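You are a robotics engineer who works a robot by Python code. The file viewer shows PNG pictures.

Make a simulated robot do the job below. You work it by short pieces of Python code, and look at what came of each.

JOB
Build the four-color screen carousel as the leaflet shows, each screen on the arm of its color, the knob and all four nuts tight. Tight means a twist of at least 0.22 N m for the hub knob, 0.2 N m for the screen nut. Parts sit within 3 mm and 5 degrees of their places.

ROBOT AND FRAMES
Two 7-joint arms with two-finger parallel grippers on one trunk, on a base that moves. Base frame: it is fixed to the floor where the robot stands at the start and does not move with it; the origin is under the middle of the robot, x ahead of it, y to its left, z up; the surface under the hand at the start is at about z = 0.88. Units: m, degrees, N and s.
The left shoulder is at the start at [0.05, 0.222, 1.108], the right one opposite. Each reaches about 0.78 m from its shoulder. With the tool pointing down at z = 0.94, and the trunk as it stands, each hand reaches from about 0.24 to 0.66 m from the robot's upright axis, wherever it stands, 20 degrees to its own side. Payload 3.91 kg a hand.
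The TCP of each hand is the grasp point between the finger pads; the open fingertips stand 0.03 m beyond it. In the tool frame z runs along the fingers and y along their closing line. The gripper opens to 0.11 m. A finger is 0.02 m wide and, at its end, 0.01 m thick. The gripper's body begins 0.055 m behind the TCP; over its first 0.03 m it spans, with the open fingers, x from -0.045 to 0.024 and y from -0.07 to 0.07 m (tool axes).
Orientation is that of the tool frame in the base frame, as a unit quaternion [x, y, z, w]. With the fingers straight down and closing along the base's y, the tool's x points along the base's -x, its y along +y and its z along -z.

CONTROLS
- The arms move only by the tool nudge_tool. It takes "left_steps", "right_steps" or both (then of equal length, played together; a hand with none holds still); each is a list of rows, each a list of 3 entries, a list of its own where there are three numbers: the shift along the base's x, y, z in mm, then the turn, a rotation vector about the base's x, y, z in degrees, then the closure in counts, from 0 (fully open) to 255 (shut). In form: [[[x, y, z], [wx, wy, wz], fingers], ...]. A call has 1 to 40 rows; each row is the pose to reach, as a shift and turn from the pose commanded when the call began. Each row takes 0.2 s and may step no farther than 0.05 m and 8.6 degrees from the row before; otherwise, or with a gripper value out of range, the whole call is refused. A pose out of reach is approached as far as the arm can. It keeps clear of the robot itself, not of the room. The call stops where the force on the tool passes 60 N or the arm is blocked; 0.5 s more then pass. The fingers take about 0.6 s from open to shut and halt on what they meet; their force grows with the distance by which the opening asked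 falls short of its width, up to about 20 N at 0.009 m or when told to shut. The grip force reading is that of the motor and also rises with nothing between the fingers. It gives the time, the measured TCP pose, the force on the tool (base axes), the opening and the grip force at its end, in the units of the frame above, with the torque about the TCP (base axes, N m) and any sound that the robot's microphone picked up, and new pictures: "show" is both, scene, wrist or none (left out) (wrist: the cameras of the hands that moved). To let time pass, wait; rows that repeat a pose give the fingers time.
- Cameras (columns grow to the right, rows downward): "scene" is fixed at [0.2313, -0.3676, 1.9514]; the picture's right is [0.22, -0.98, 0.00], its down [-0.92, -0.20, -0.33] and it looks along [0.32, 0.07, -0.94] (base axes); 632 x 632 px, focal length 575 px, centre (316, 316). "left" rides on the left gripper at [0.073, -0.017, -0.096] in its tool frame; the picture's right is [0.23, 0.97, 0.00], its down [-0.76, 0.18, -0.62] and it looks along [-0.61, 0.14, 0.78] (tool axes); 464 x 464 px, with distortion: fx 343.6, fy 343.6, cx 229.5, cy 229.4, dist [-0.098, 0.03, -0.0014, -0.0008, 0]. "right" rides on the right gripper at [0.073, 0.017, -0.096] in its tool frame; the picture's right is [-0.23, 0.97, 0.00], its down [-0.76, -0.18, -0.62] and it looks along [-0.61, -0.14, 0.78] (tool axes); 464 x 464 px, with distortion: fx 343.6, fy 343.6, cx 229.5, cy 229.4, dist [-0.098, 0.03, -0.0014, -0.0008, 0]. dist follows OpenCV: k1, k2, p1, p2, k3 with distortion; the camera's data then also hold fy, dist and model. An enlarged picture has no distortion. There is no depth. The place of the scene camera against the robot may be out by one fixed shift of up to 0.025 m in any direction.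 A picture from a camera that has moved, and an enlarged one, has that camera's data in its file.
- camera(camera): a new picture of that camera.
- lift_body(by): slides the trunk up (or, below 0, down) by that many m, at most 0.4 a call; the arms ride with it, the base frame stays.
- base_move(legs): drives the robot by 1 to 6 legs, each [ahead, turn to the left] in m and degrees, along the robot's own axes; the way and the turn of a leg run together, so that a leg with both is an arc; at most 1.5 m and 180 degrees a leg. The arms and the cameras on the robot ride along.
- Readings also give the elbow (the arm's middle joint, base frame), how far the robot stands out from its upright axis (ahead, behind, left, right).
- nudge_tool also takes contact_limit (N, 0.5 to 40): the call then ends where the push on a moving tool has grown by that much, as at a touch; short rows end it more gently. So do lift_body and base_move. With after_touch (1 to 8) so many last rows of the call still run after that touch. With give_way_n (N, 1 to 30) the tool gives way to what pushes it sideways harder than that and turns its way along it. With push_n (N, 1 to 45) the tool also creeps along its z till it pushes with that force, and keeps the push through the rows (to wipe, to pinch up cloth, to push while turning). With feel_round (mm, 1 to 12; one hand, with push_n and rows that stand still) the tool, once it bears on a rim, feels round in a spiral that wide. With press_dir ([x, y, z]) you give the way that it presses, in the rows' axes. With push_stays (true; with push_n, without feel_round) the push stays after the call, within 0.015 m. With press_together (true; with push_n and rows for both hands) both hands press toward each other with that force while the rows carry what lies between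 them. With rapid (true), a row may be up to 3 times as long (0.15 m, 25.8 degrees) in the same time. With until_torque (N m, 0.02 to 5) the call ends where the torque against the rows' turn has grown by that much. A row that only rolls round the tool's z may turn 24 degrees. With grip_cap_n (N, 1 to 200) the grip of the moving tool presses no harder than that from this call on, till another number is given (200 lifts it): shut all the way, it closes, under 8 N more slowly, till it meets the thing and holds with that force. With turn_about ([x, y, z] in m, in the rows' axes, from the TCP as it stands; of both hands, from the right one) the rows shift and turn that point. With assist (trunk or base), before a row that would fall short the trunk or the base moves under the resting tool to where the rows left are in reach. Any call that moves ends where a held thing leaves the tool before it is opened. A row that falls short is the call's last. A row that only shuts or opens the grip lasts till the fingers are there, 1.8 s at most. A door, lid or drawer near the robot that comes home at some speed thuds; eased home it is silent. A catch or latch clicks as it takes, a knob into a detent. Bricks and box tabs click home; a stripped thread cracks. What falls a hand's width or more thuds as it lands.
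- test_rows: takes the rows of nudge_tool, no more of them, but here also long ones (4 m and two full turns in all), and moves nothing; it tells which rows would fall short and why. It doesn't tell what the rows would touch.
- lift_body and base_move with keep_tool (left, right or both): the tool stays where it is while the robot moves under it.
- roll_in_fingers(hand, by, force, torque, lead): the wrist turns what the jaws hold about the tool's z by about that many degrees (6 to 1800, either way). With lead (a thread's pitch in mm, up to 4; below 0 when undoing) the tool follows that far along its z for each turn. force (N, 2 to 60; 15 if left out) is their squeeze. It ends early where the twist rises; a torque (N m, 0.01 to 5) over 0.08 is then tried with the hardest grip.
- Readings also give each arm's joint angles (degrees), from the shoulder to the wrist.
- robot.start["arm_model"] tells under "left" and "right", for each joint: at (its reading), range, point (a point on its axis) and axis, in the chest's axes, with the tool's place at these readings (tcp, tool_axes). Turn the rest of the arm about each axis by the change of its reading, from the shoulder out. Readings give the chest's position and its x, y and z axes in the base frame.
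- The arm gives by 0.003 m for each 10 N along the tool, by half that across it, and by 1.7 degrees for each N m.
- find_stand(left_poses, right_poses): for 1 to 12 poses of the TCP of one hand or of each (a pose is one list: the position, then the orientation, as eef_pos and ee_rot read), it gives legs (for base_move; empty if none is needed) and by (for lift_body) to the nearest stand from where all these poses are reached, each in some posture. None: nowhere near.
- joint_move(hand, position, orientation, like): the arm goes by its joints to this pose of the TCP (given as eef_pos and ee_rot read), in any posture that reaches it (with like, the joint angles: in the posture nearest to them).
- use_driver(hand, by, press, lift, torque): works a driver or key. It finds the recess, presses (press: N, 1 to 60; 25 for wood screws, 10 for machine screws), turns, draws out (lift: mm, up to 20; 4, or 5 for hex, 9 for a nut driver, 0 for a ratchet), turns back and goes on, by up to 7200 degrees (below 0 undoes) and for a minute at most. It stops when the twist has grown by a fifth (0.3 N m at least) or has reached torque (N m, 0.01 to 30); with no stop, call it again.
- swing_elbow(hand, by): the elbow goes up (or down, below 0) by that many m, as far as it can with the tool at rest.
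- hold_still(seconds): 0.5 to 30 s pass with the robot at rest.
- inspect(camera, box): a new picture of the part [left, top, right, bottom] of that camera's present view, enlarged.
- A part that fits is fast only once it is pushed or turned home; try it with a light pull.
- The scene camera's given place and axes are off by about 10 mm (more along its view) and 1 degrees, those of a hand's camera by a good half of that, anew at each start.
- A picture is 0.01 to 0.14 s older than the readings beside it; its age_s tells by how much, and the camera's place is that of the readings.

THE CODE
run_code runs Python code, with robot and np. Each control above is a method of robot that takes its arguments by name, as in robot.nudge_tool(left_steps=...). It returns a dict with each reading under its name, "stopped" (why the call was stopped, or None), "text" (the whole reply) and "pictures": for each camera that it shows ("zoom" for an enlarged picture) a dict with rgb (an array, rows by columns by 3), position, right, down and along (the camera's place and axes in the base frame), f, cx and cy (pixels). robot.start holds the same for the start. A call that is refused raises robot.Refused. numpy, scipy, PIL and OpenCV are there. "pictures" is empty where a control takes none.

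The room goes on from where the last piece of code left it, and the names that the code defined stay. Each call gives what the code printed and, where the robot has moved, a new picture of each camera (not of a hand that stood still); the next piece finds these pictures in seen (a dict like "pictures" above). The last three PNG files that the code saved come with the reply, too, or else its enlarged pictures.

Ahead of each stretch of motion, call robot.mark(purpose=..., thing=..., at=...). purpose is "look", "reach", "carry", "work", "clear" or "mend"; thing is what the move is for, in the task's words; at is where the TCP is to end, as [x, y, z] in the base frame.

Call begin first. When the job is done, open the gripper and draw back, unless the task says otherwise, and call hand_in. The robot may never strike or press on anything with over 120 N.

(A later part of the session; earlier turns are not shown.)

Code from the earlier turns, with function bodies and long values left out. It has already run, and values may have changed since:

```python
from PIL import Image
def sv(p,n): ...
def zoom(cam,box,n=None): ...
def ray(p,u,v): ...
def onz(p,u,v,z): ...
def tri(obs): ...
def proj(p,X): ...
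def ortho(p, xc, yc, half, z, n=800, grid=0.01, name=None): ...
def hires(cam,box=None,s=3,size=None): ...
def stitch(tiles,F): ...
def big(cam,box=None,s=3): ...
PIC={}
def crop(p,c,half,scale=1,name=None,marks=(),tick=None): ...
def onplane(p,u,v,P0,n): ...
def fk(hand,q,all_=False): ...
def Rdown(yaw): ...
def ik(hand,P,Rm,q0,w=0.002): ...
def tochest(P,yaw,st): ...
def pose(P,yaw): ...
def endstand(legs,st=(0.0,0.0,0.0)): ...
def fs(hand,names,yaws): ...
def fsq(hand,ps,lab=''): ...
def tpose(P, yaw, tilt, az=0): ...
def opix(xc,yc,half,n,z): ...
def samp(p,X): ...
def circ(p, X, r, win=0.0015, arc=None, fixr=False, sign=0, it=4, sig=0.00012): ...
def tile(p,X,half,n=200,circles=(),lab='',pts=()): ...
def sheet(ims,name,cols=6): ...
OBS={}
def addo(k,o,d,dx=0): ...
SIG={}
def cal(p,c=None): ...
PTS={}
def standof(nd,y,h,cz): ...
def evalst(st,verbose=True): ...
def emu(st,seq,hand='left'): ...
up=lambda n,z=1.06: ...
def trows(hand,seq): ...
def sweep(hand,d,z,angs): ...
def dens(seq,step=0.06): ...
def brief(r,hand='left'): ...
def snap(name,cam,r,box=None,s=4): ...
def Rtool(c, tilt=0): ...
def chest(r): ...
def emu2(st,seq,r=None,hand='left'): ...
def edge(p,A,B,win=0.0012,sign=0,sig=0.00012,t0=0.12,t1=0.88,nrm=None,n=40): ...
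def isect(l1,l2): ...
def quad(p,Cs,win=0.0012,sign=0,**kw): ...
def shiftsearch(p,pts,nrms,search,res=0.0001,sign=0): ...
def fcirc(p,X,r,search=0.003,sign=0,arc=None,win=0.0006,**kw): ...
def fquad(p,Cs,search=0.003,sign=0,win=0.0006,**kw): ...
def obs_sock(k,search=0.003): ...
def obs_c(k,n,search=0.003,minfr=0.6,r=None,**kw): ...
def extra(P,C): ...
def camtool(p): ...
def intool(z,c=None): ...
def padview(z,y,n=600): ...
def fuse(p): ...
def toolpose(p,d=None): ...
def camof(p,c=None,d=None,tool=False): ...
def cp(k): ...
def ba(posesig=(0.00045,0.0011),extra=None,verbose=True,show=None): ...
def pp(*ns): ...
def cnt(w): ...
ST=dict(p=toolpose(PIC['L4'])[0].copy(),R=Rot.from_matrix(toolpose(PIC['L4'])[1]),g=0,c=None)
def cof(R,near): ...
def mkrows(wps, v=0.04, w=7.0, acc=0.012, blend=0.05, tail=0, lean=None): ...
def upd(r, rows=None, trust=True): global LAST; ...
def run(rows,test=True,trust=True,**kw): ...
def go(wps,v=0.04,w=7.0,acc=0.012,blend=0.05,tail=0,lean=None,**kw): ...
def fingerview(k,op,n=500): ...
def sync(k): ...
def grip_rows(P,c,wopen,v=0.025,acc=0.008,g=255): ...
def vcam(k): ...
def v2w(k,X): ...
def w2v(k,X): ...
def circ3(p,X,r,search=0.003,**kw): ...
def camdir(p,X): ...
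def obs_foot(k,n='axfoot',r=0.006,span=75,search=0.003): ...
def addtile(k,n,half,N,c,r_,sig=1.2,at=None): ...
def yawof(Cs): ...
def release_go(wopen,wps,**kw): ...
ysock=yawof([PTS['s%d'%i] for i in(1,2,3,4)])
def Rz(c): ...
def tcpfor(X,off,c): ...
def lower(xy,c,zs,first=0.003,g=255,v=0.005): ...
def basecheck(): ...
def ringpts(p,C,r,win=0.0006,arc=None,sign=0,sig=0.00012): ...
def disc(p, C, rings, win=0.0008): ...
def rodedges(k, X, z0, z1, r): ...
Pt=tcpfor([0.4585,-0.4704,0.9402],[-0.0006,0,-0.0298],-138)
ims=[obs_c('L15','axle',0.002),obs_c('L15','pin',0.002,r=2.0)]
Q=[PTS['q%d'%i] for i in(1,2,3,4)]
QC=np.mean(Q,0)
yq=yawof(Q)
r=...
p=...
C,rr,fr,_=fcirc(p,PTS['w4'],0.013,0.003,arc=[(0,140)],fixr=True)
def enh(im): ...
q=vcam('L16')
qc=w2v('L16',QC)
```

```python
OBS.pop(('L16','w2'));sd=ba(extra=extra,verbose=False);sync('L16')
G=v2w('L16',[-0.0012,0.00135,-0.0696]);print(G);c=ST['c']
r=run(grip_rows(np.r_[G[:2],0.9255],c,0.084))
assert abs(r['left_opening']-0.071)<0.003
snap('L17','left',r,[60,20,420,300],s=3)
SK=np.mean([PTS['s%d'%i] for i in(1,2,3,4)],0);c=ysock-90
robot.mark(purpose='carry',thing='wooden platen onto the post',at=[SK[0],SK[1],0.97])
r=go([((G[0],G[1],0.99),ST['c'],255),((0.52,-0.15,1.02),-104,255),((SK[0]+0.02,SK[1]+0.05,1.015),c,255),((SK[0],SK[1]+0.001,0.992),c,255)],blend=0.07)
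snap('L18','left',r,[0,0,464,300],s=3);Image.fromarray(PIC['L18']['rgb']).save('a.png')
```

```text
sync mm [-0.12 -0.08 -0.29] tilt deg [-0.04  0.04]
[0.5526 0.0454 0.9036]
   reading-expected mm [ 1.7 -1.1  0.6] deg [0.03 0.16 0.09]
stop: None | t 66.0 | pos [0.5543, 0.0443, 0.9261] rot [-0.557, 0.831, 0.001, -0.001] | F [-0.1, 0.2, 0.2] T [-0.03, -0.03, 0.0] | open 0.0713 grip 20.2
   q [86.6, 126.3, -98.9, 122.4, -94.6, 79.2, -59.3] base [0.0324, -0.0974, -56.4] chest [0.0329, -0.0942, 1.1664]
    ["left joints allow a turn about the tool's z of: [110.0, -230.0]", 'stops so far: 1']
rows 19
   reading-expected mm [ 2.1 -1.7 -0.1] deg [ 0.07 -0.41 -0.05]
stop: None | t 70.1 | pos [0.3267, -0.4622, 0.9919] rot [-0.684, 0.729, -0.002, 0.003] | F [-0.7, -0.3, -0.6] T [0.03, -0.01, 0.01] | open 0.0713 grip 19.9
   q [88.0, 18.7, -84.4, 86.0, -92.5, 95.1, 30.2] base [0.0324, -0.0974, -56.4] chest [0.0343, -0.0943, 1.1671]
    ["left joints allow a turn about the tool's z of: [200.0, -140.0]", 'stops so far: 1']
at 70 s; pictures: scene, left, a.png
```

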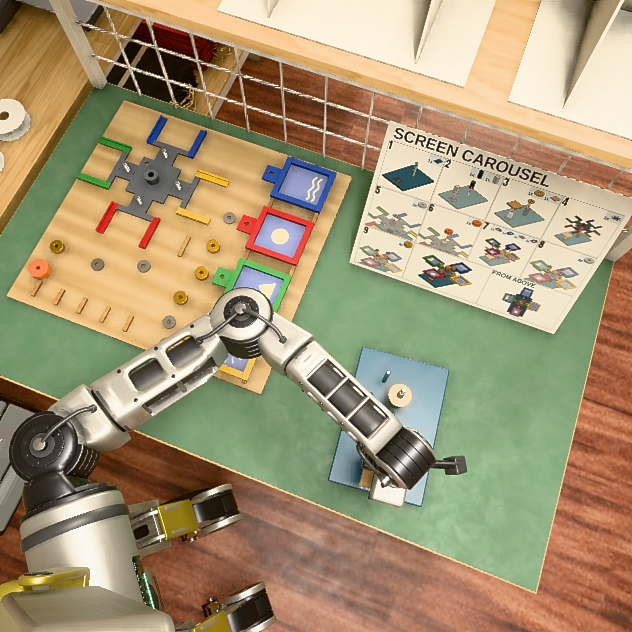

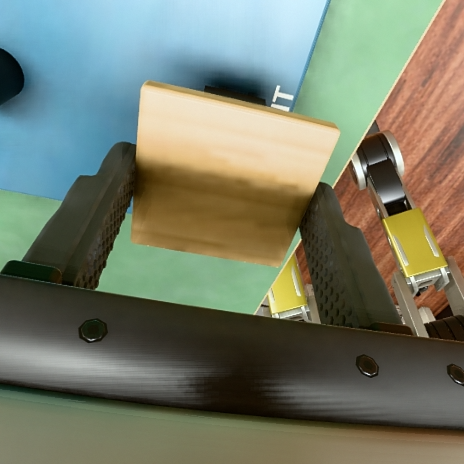

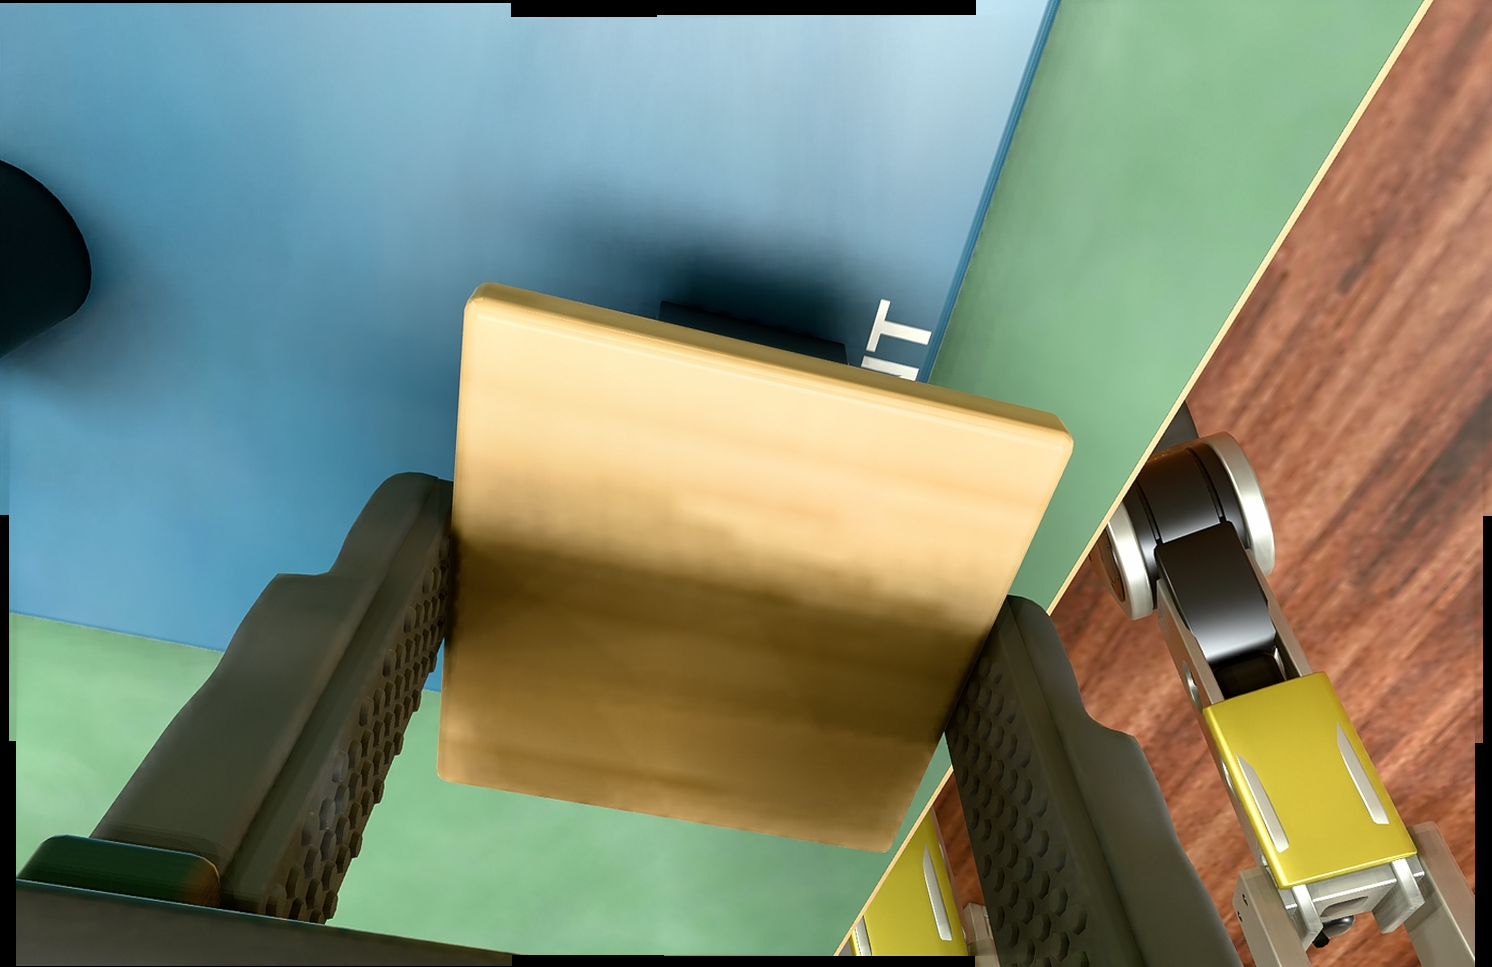

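```python
q=vcam('L18');zb=w2v('L18',np.r_[SK[:2],PTS['axfoot'][2]]);print(zb,w2v('L18',SK))
def gam(im,g=0.5): return np.clip((im/255.)**g*255,0,255).astype(np.uint8)
a=tile(q,[0,0,-0.0225],0.04,800,pts=[(a*0.036,b*0.036) for a in(-1,1) for b in(-1,1)])
b=gam(tile(q,[0,0,zb[2]],0.04,800,pts=[(zb[0]+a*0.0176,zb[1]+b*0.0176) for a in(-1,1) for b in(-1,1)]),0.45)
sheet([a,b],'a.png')
q17=vcam('L17');sheet([tile(q17,[0,0,-0.0225],0.04,800,pts=[(a*0.036,b*0.036) for a in(-1,1) for b in(-1,1)])],'b.png')
p=cp('L11');print(np.round([w2v('L11',PTS['s%d'%i]) for i in(3,4)],4))
```

```text
[ 0.0006 -0.0014 -0.1014] [ 0.0006 -0.0013 -0.0878]
[[ 0.0151  0.0103 -0.0734]
 [ 0.0152 -0.0149 -0.0735]]
at 70 s; pictures: a.png, b.png
```

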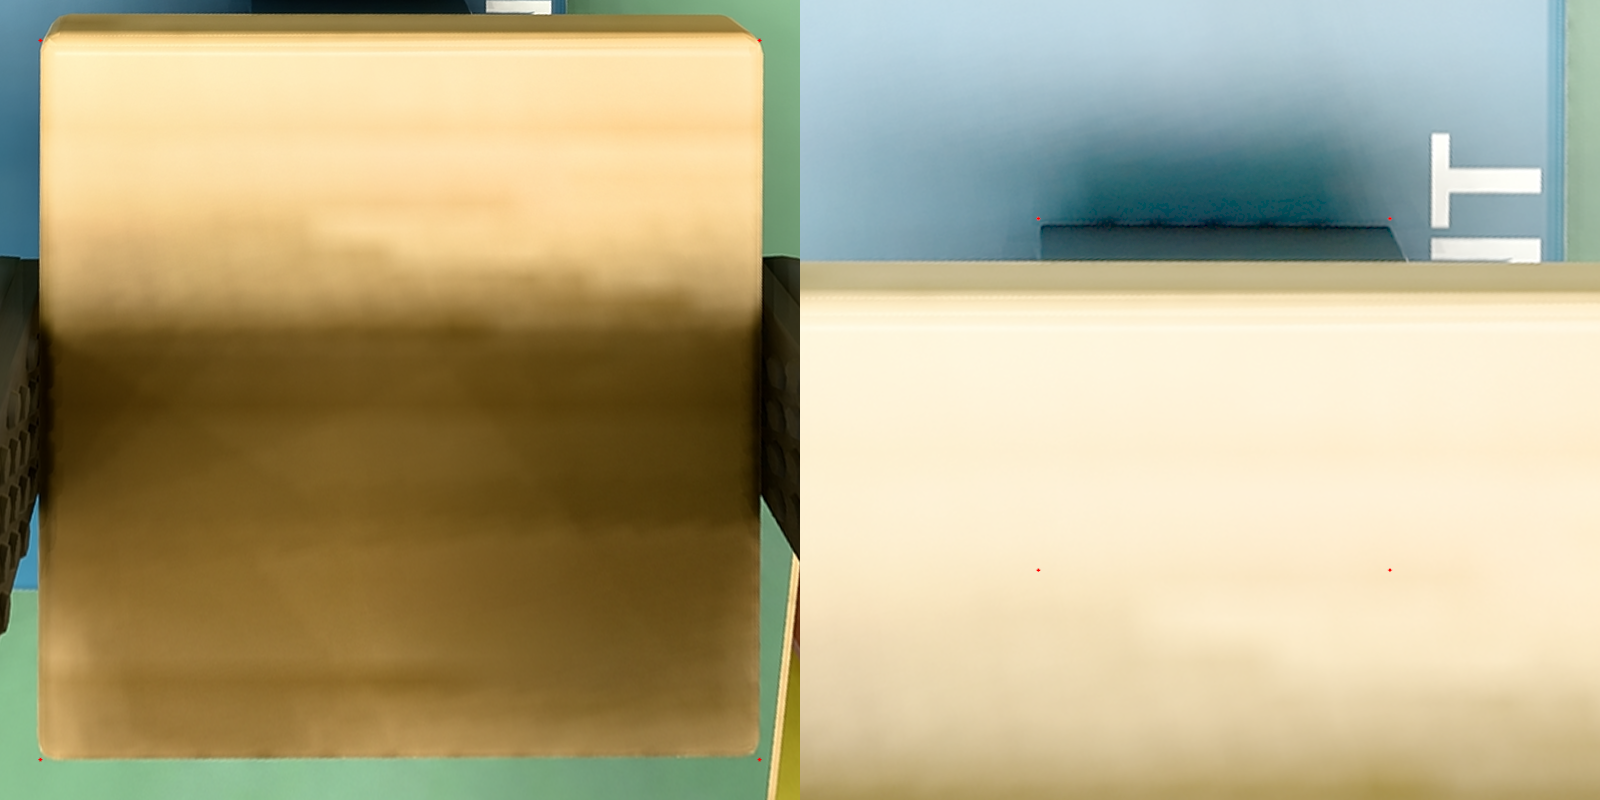

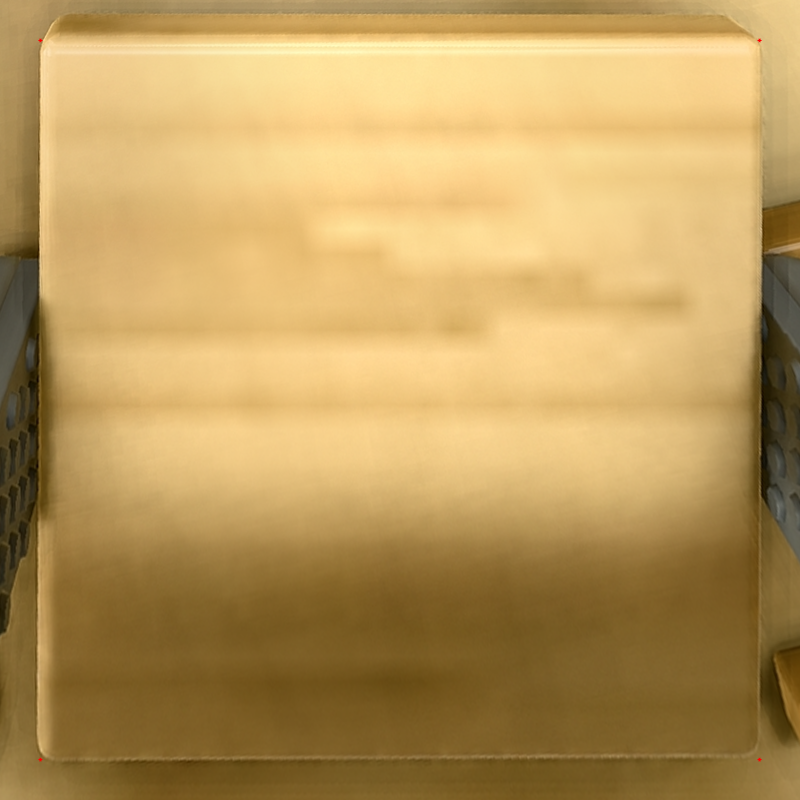

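```python
sync('L18')
tgt=v2w('L18',[-0.0001,-0.0016,-0.1014]);c=ST['c']-0.1
Pt=tcpfor(tgt,[0.0001,-0.0001,0],c);print(Pt,ST['p'],c)
r=run(lower(Pt[:2],c,[0.984,0.981,0.972,0.9695,0.967],first=0.004,v=0.003),contact_limit=5)
snap('L19','left',r,[0,0,464,300],s=3);Image.fromarray(PIC['L19']['rgb']).save('a.png')
```

```text
sync mm [-0.36  0.39  0.11] tilt deg [0.33 0.05]
[ 0.3246 -0.4608  0.8906] [ 0.3255 -0.4611  0.992 ] -93.73996562466507
stop: stopped in row 8 (left hand): the force on the tool changed by as much as was asked; the commanded pose now lies on the row's line, as far along as the tool got | t 72.2 | pos [0.324, -0.4619, 0.9818] rot [-0.685, 0.729, 0.001, -0.002] | F [0.0, 0.3, -0.2] T [0.03, 0.04, -0.01] | open 0.0713 grip 20.4
   q [86.8, 18.8, -84.8, 86.3, -93.2, 93.8, 30.3] base [0.0324, -0.0974, -56.4] chest [0.0342, -0.0942, 1.167]
    ["left joints allow a turn about the tool's z of: [200.0, -140.0]", 'stops so far: 1', "stopped in row 8 (left hand): the force on the tool changed by as much as was asked; the commanded pose now lies on the row's line, as far along as the tool got"]
at 72 s; pictures: scene, left, a.png
```

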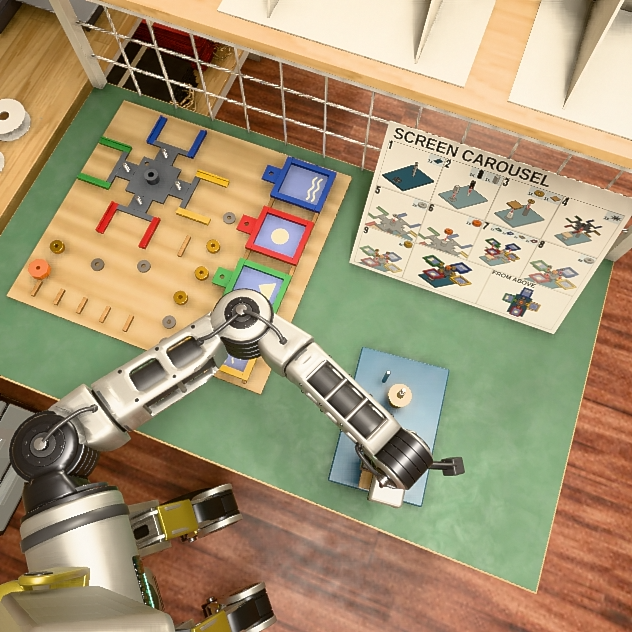

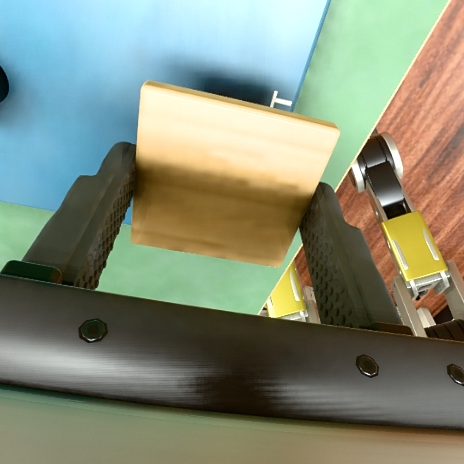

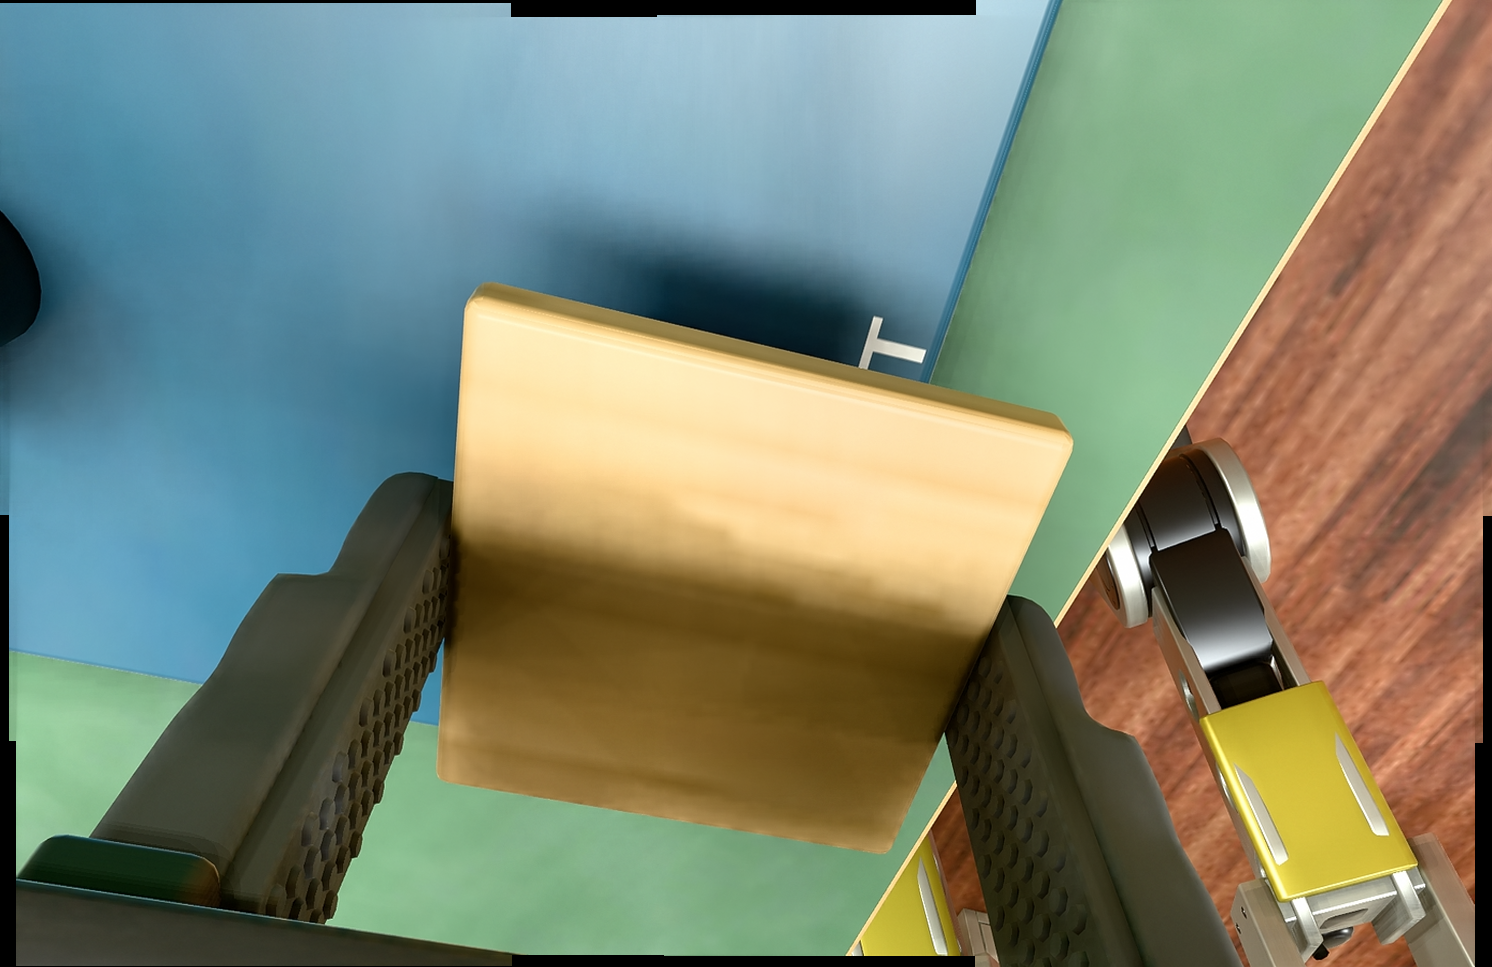

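```python
fuse(PIC['L19']);print(toolpose(PIC['L19']),toolpose(PIC['L18']))
ims=[]
for k in ['L18','L19']:
    q=vcam(k);zb=w2v(k,np.r_[SK[:2],PTS['axfoot'][2]]);print(k,zb)
    ims.append(tile(q,[0.02,-0.03,zb[2]],0.0125,500))
    p=cp(k);ims.append(tile(p,[0.2975,-0.4805,PTS['axfoot'][2]],0.0125,500))
ims+= [tile(cp('L11'),[0.2975,-0.4805,PTS['axfoot'][2]],0.0125,500)]
sheet([ims[0],ims[2]],'a.png');sheet([ims[1],ims[3],ims[4]],'b.png')
# the post in its socket, as seen on the way to the axle
p=cp('L14');C=[SK+Rz(ysock)@[a*0.012,b*0.012,0.0365] for a,b in[(1,1),(1,-1),(-1,-1),(-1,1)]]
sheet([gam(tile(p,PTS['s1'],0.008,500,pts=[PTS['s1']]),0.6),tile(p,C[0],0.008,500,pts=[C[0]]),gam(tile(vcam('L12'),[0.0016,0,w2v('L12',SK)[2]],0.02,500),0.6)],'c.png')
```

```text
(array([ 0.3235, -0.4608,  0.9819]), array([[-0.0628, -0.998 , -0.0038],
       [-0.998 ,  0.0628, -0.0019],
       [ 0.0022,  0.0037, -1.    ]])) (array([ 0.3255, -0.4611,  0.992 ]), array([[-0.0635, -0.998 ,  0.0057],
       [-0.998 ,  0.0635,  0.0009],
       [-0.0013, -0.0056, -1.    ]]))
L18 [ 0.0006 -0.0014 -0.1014]
L19 [ 0.0004  0.0015 -0.0912]
at 72 s; pictures: a.png, b.png, c.png
```

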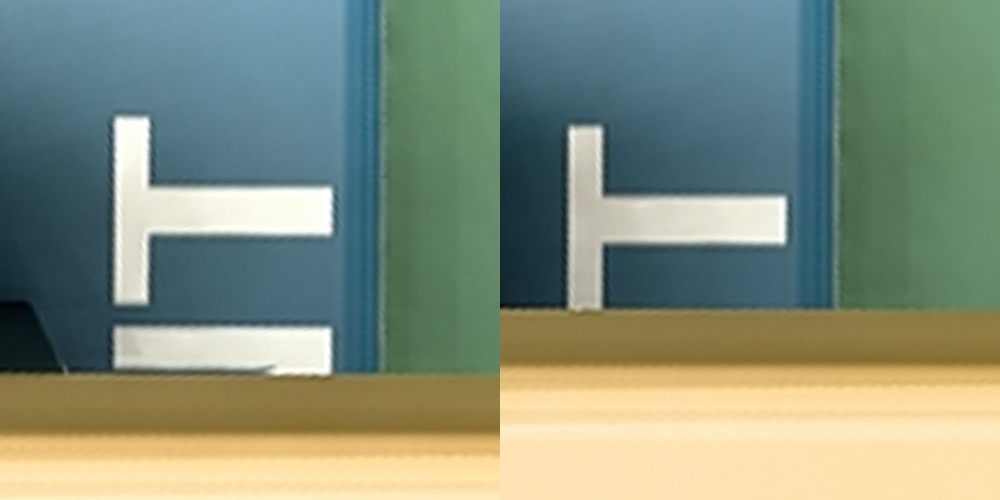

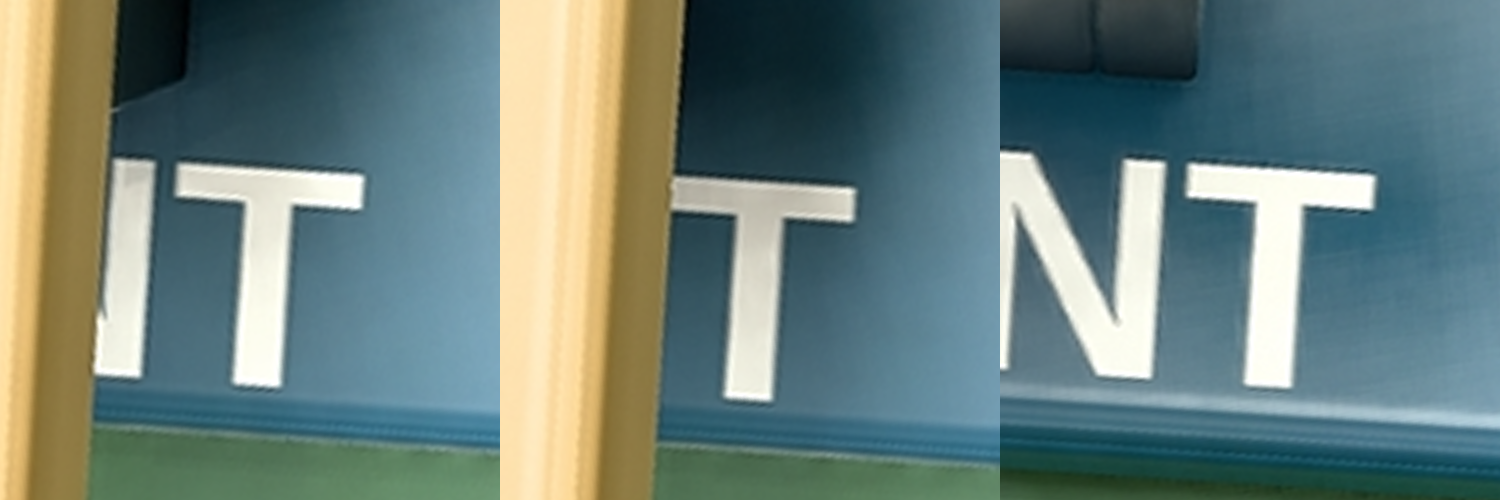

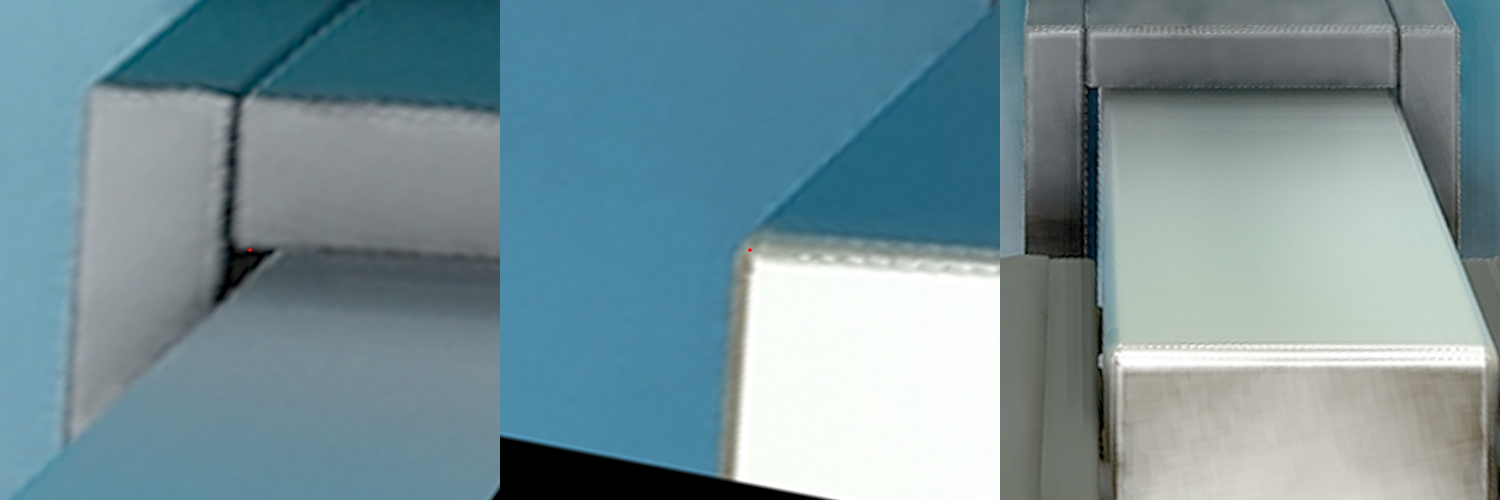

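```python
sync('L19');c=ST['c']
d=Rz(c)@[-0.0006,0.001,0]
rv=np.degrees((Rtool(c)*ST['R'].inv()).as_rotvec());print(d,rv)
rows=[[[d[0]*1000,d[1]*1000,0.3],[0,0,0],255]]+[[[d[0]*1000,d[1]*1000,z],[0,0,0],255] for z in[-0.5,-2,-5,-8,-10.5,-12.5,-14]]
r=run(rows,contact_limit=5)
```

```text
sync mm [-0.51  1.07  0.05] tilt deg [-0.22 -0.11]
[0.001  0.0005 0.    ] [ 0.1111 -0.2193  0.0002]
stop: stopped in row 5 (left hand): the force on the tool changed by as much as was asked; the commanded pose now lies on the row's line, as far along as the tool got | t 73.7 | pos [0.3259, -0.4601, 0.9812] rot [-0.685, 0.729, 0.001, -0.002] | F [1.0, 0.5, 0.4] T [0.0, -0.01, 0.0] | open 0.0713 grip 19.6
   q [86.7, 19.2, -84.8, 86.6, -93.2, 93.8, 30.3] base [0.0324, -0.0974, -56.4] chest [0.0342, -0.0942, 1.167]
    ["left joints allow a turn about the tool's z of: [200.0, -140.0]", 'stops so far: 1', "stopped in row 5 (left hand): the force on the tool changed by as much as was asked; the commanded pose now lies on the row's line, as far along as the tool got"]
at 74 s; pictures: scene
```

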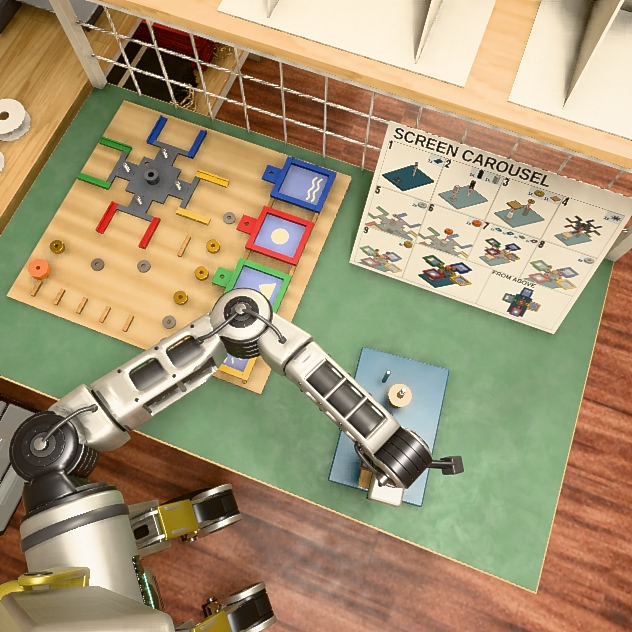

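```python
snap('L20','left',r,[0,0,464,300],s=3);fuse(PIC['L20']);print(toolpose(PIC['L20']))
ims=[]
for k in ['L19','L20']:
    q=vcam(k);ims.append(tile(q,[0.02,-0.03,-0.0912],0.0125,500))
ims.append(tile(vcam('L20'),[0,0,-0.0225],0.04,500,pts=[(a*0.036,b*0.036) for a in(-1,1) for b in(-1,1)]))
sheet(ims,'a.png')
z=zoom('scene',[345,445,415,515],'b.png')
z=zoom('scene',[545,225,600,280],'c.png')
```

```text
(array([ 0.3252, -0.4588,  0.9811]), array([[-0.0631, -0.998 , -0.0046],
       [-0.998 ,  0.0632, -0.0019],
       [ 0.0022,  0.0045, -1.    ]]))
at 74 s; pictures: a.png, b.png, c.png
```

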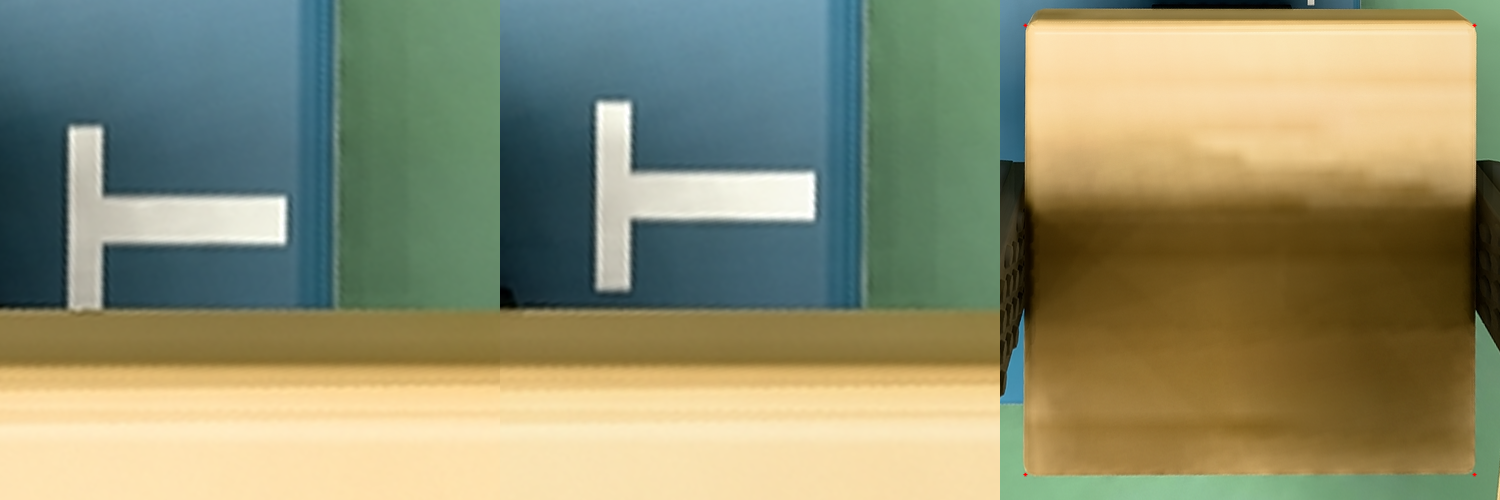

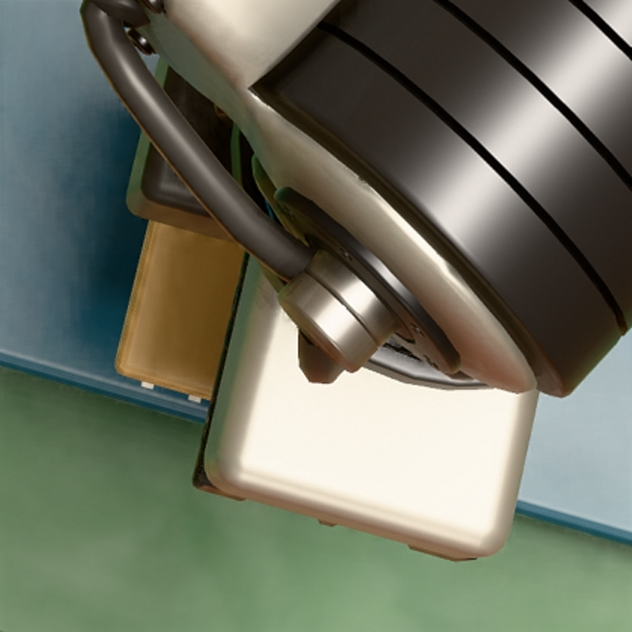

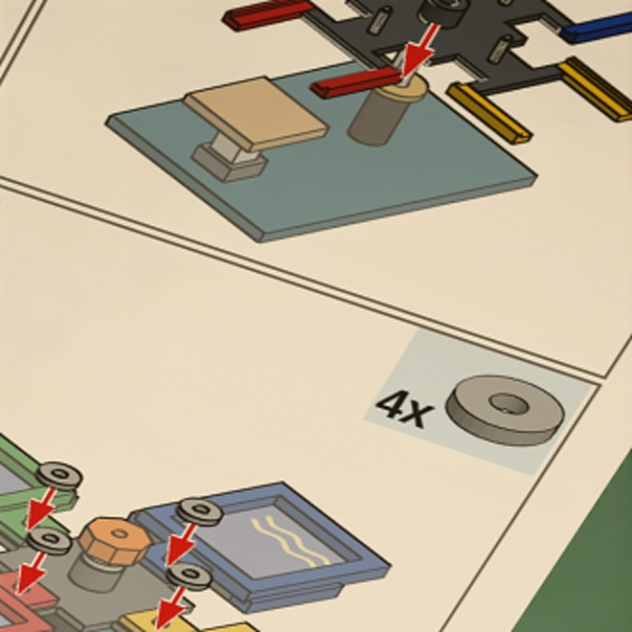

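```python
sync('L20')
robot.mark(purpose='work',thing='seat the wooden platen on the post',at=[0.3246,-0.4608,0.970])
r=run([[[0,0,0],[0,0,0],255]]*6,test=False,trust=False,push_n=8,feel_round=2.5)
snap('L21','left',r,[60,20,420,300],s=3)
sheet([tile(vcam('L21'),[0,0,-0.0225],0.045,700,pts=[(a*0.036,b*0.036) for a in(-1,1) for b in(-1,1)])],'a.png');print(toolpose(PIC['L21']))
```

```text
sync mm [-0.69  1.33 -0.09] tilt deg [-0.26 -0.11]
stop: None | t 91.2 | pos [0.3265, -0.4585, 0.969] rot [-0.678, 0.735, 0.001, -0.007] | F [-4.2, -1.6, 9.5] T [-0.04, 0.17, 0.03] | open 0.0713 grip 20.0
   q [85.2, 19.9, -85.1, 87.1, -94.3, 92.3, 29.0] base [0.0323, -0.0973, -56.4] chest [0.0307, -0.0915, 1.1669]
    ["left joints allow a turn about the tool's z of: [200.0, -140.0]", 'the left tool went since the first touch: [0.0011, 0.0011, 0.0]', 'stops so far: 1']
(array([ 0.3253, -0.458 ,  0.9689]), array([[-0.0799, -0.9967, -0.0122],
       [-0.9968,  0.08  , -0.0083],
       [ 0.0093,  0.0115, -0.9999]]))
at 91 s; pictures: scene, left, a.png
```

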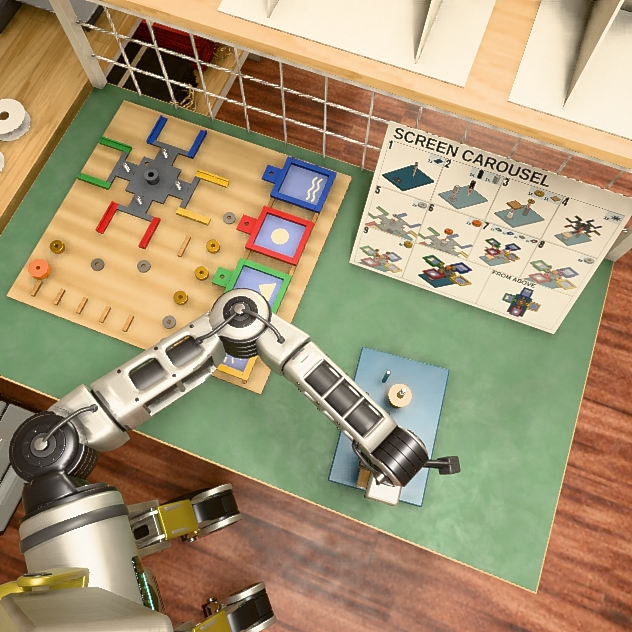

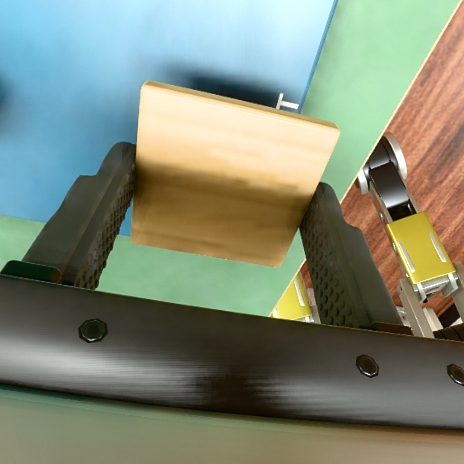

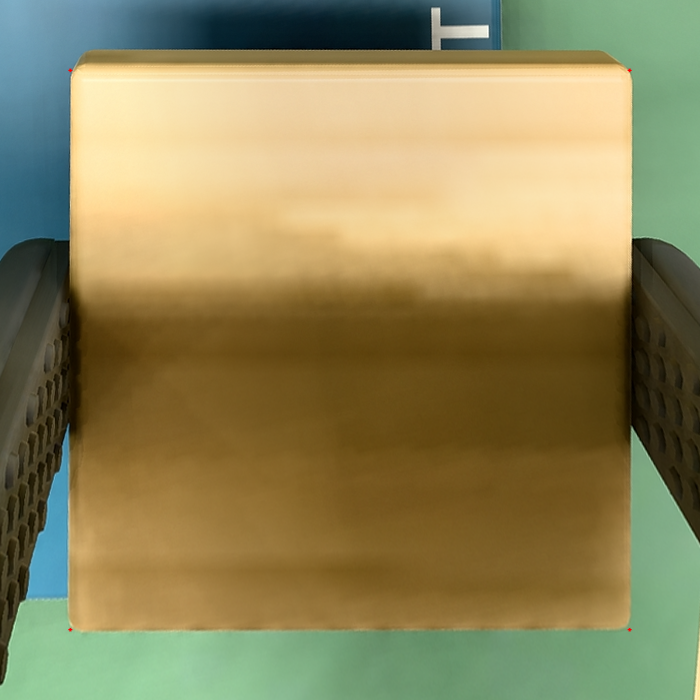

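```python
p=cp('S0');zt=0.890
ortho(p,0.812,0.097,0.09,zt,n=900,grid=0.02,name='a.png')
a=ortho(cp('L0'),0.76,0.097,0.09,zt,n=700,grid=0.02);b=ortho(cp('L13'),0.76,0.07,0.09,zt,n=700,grid=0.02);sheet([a,b],'b.png')
```

```text
at 91 s; pictures: a.png, b.png
```

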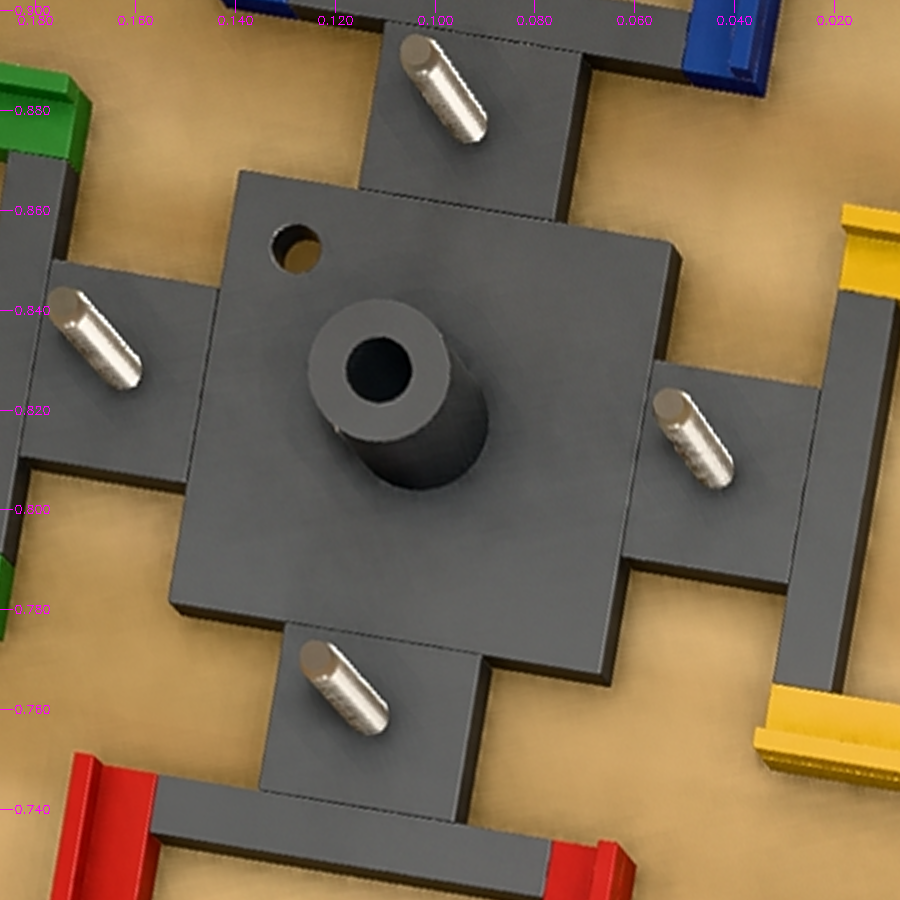

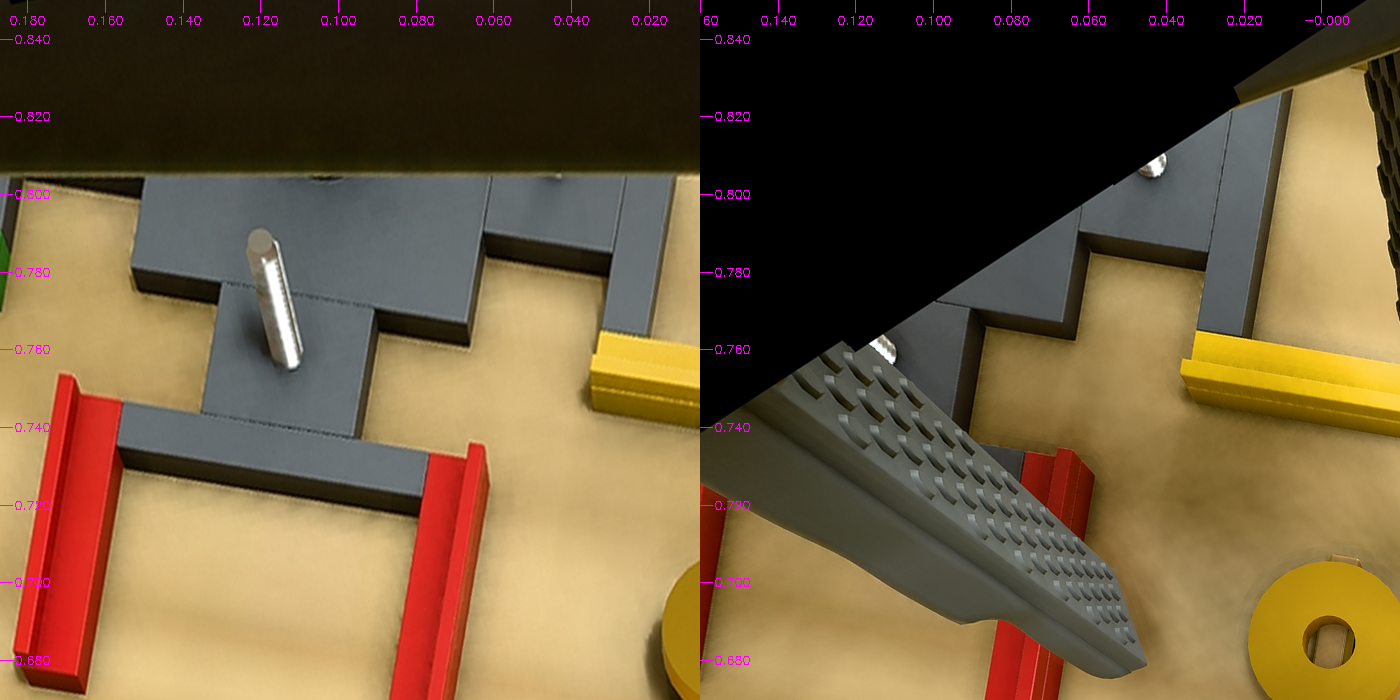

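```python
sync('L21')
HC=np.array([0.8177,0.1028,0.908]);PTS['boss']=HC.copy();PTS['idx']=np.array([0.8523,0.1277,0.8895])
def extra(P,A): return [(P['boss'][0]-0.8177)/0.002,(P['idx'][2]-0.8895)/0.002]
robot.mark(purpose='clear',thing='wooden platen',at=[ST['p'][0],ST['p'][1],1.02])
g=cnt(0.088);ST['g']=g
rows=[[[0,0,1.0],[0,0,0],g]]+mkrows([((ST['p'][0],ST['p'][1],1.02),ST['c'],g)])
r=run(rows)
snap('L22','left',r,[60,0,420,300],s=3)
robot.mark(purpose='reach',thing='hub with the four arms',at=[HC[0],HC[1],0.923])
r=go([((0.37,-0.38,1.05),-100,cnt(0.08)),((0.66,-0.12,1.03),-130,cnt(0.06)),((HC[0]-0.004,HC[1]-0.002,0.968),-144,cnt(0.055))],blend=0.1)
snap('L23','left',r,[0,0,464,330],s=3);Image.fromarray(PIC['L23']['rgb']).save('a.png')
```

```text
sync mm [-1.17  0.47 -0.14] tilt deg [-0.7  -0.48]
   reading-expected mm [ 1.2  0.2 -4.6] deg [ 0.47 -0.51  1.1 ]
stop: None | t 92.6 | pos [0.3265, -0.4578, 1.0154] rot [-0.685, 0.728, 0.0, 0.006] | F [0.4, 0.4, -0.7] T [0.02, 0.03, -0.01] | open 0.0882 grip 0.0
   q [89.9, 19.1, -82.7, 86.4, -90.6, 97.9, 30.4] base [0.0324, -0.0974, -56.4] chest [0.032, -0.0933, 1.1668]
    ["left joints allow a turn about the tool's z of: [200.0, -140.0]", 'stops so far: 1']
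rows 23
   reading-expected mm [ 1.3  1.3 -1.9] deg [-0.04  0.11 -0.11]
stop: None | t 97.6 | pos [0.815, 0.1021, 0.9661] rot [-0.308, 0.951, 0.0, -0.001] | F [-0.7, -0.1, 0.9] T [-0.01, 0.0, -0.05] | open 0.0552 grip 0.0
   q [77.7, 79.4, -71.9, 23.7, -96.5, 90.3, -143.4] base [0.0324, -0.0974, -56.4] chest [0.032, -0.0935, 1.1668]
    ["left joints allow a turn about the tool's z of: [30.0, -310.0]", 'stops so far: 1']
at 98 s; pictures: scene, left, a.png
```

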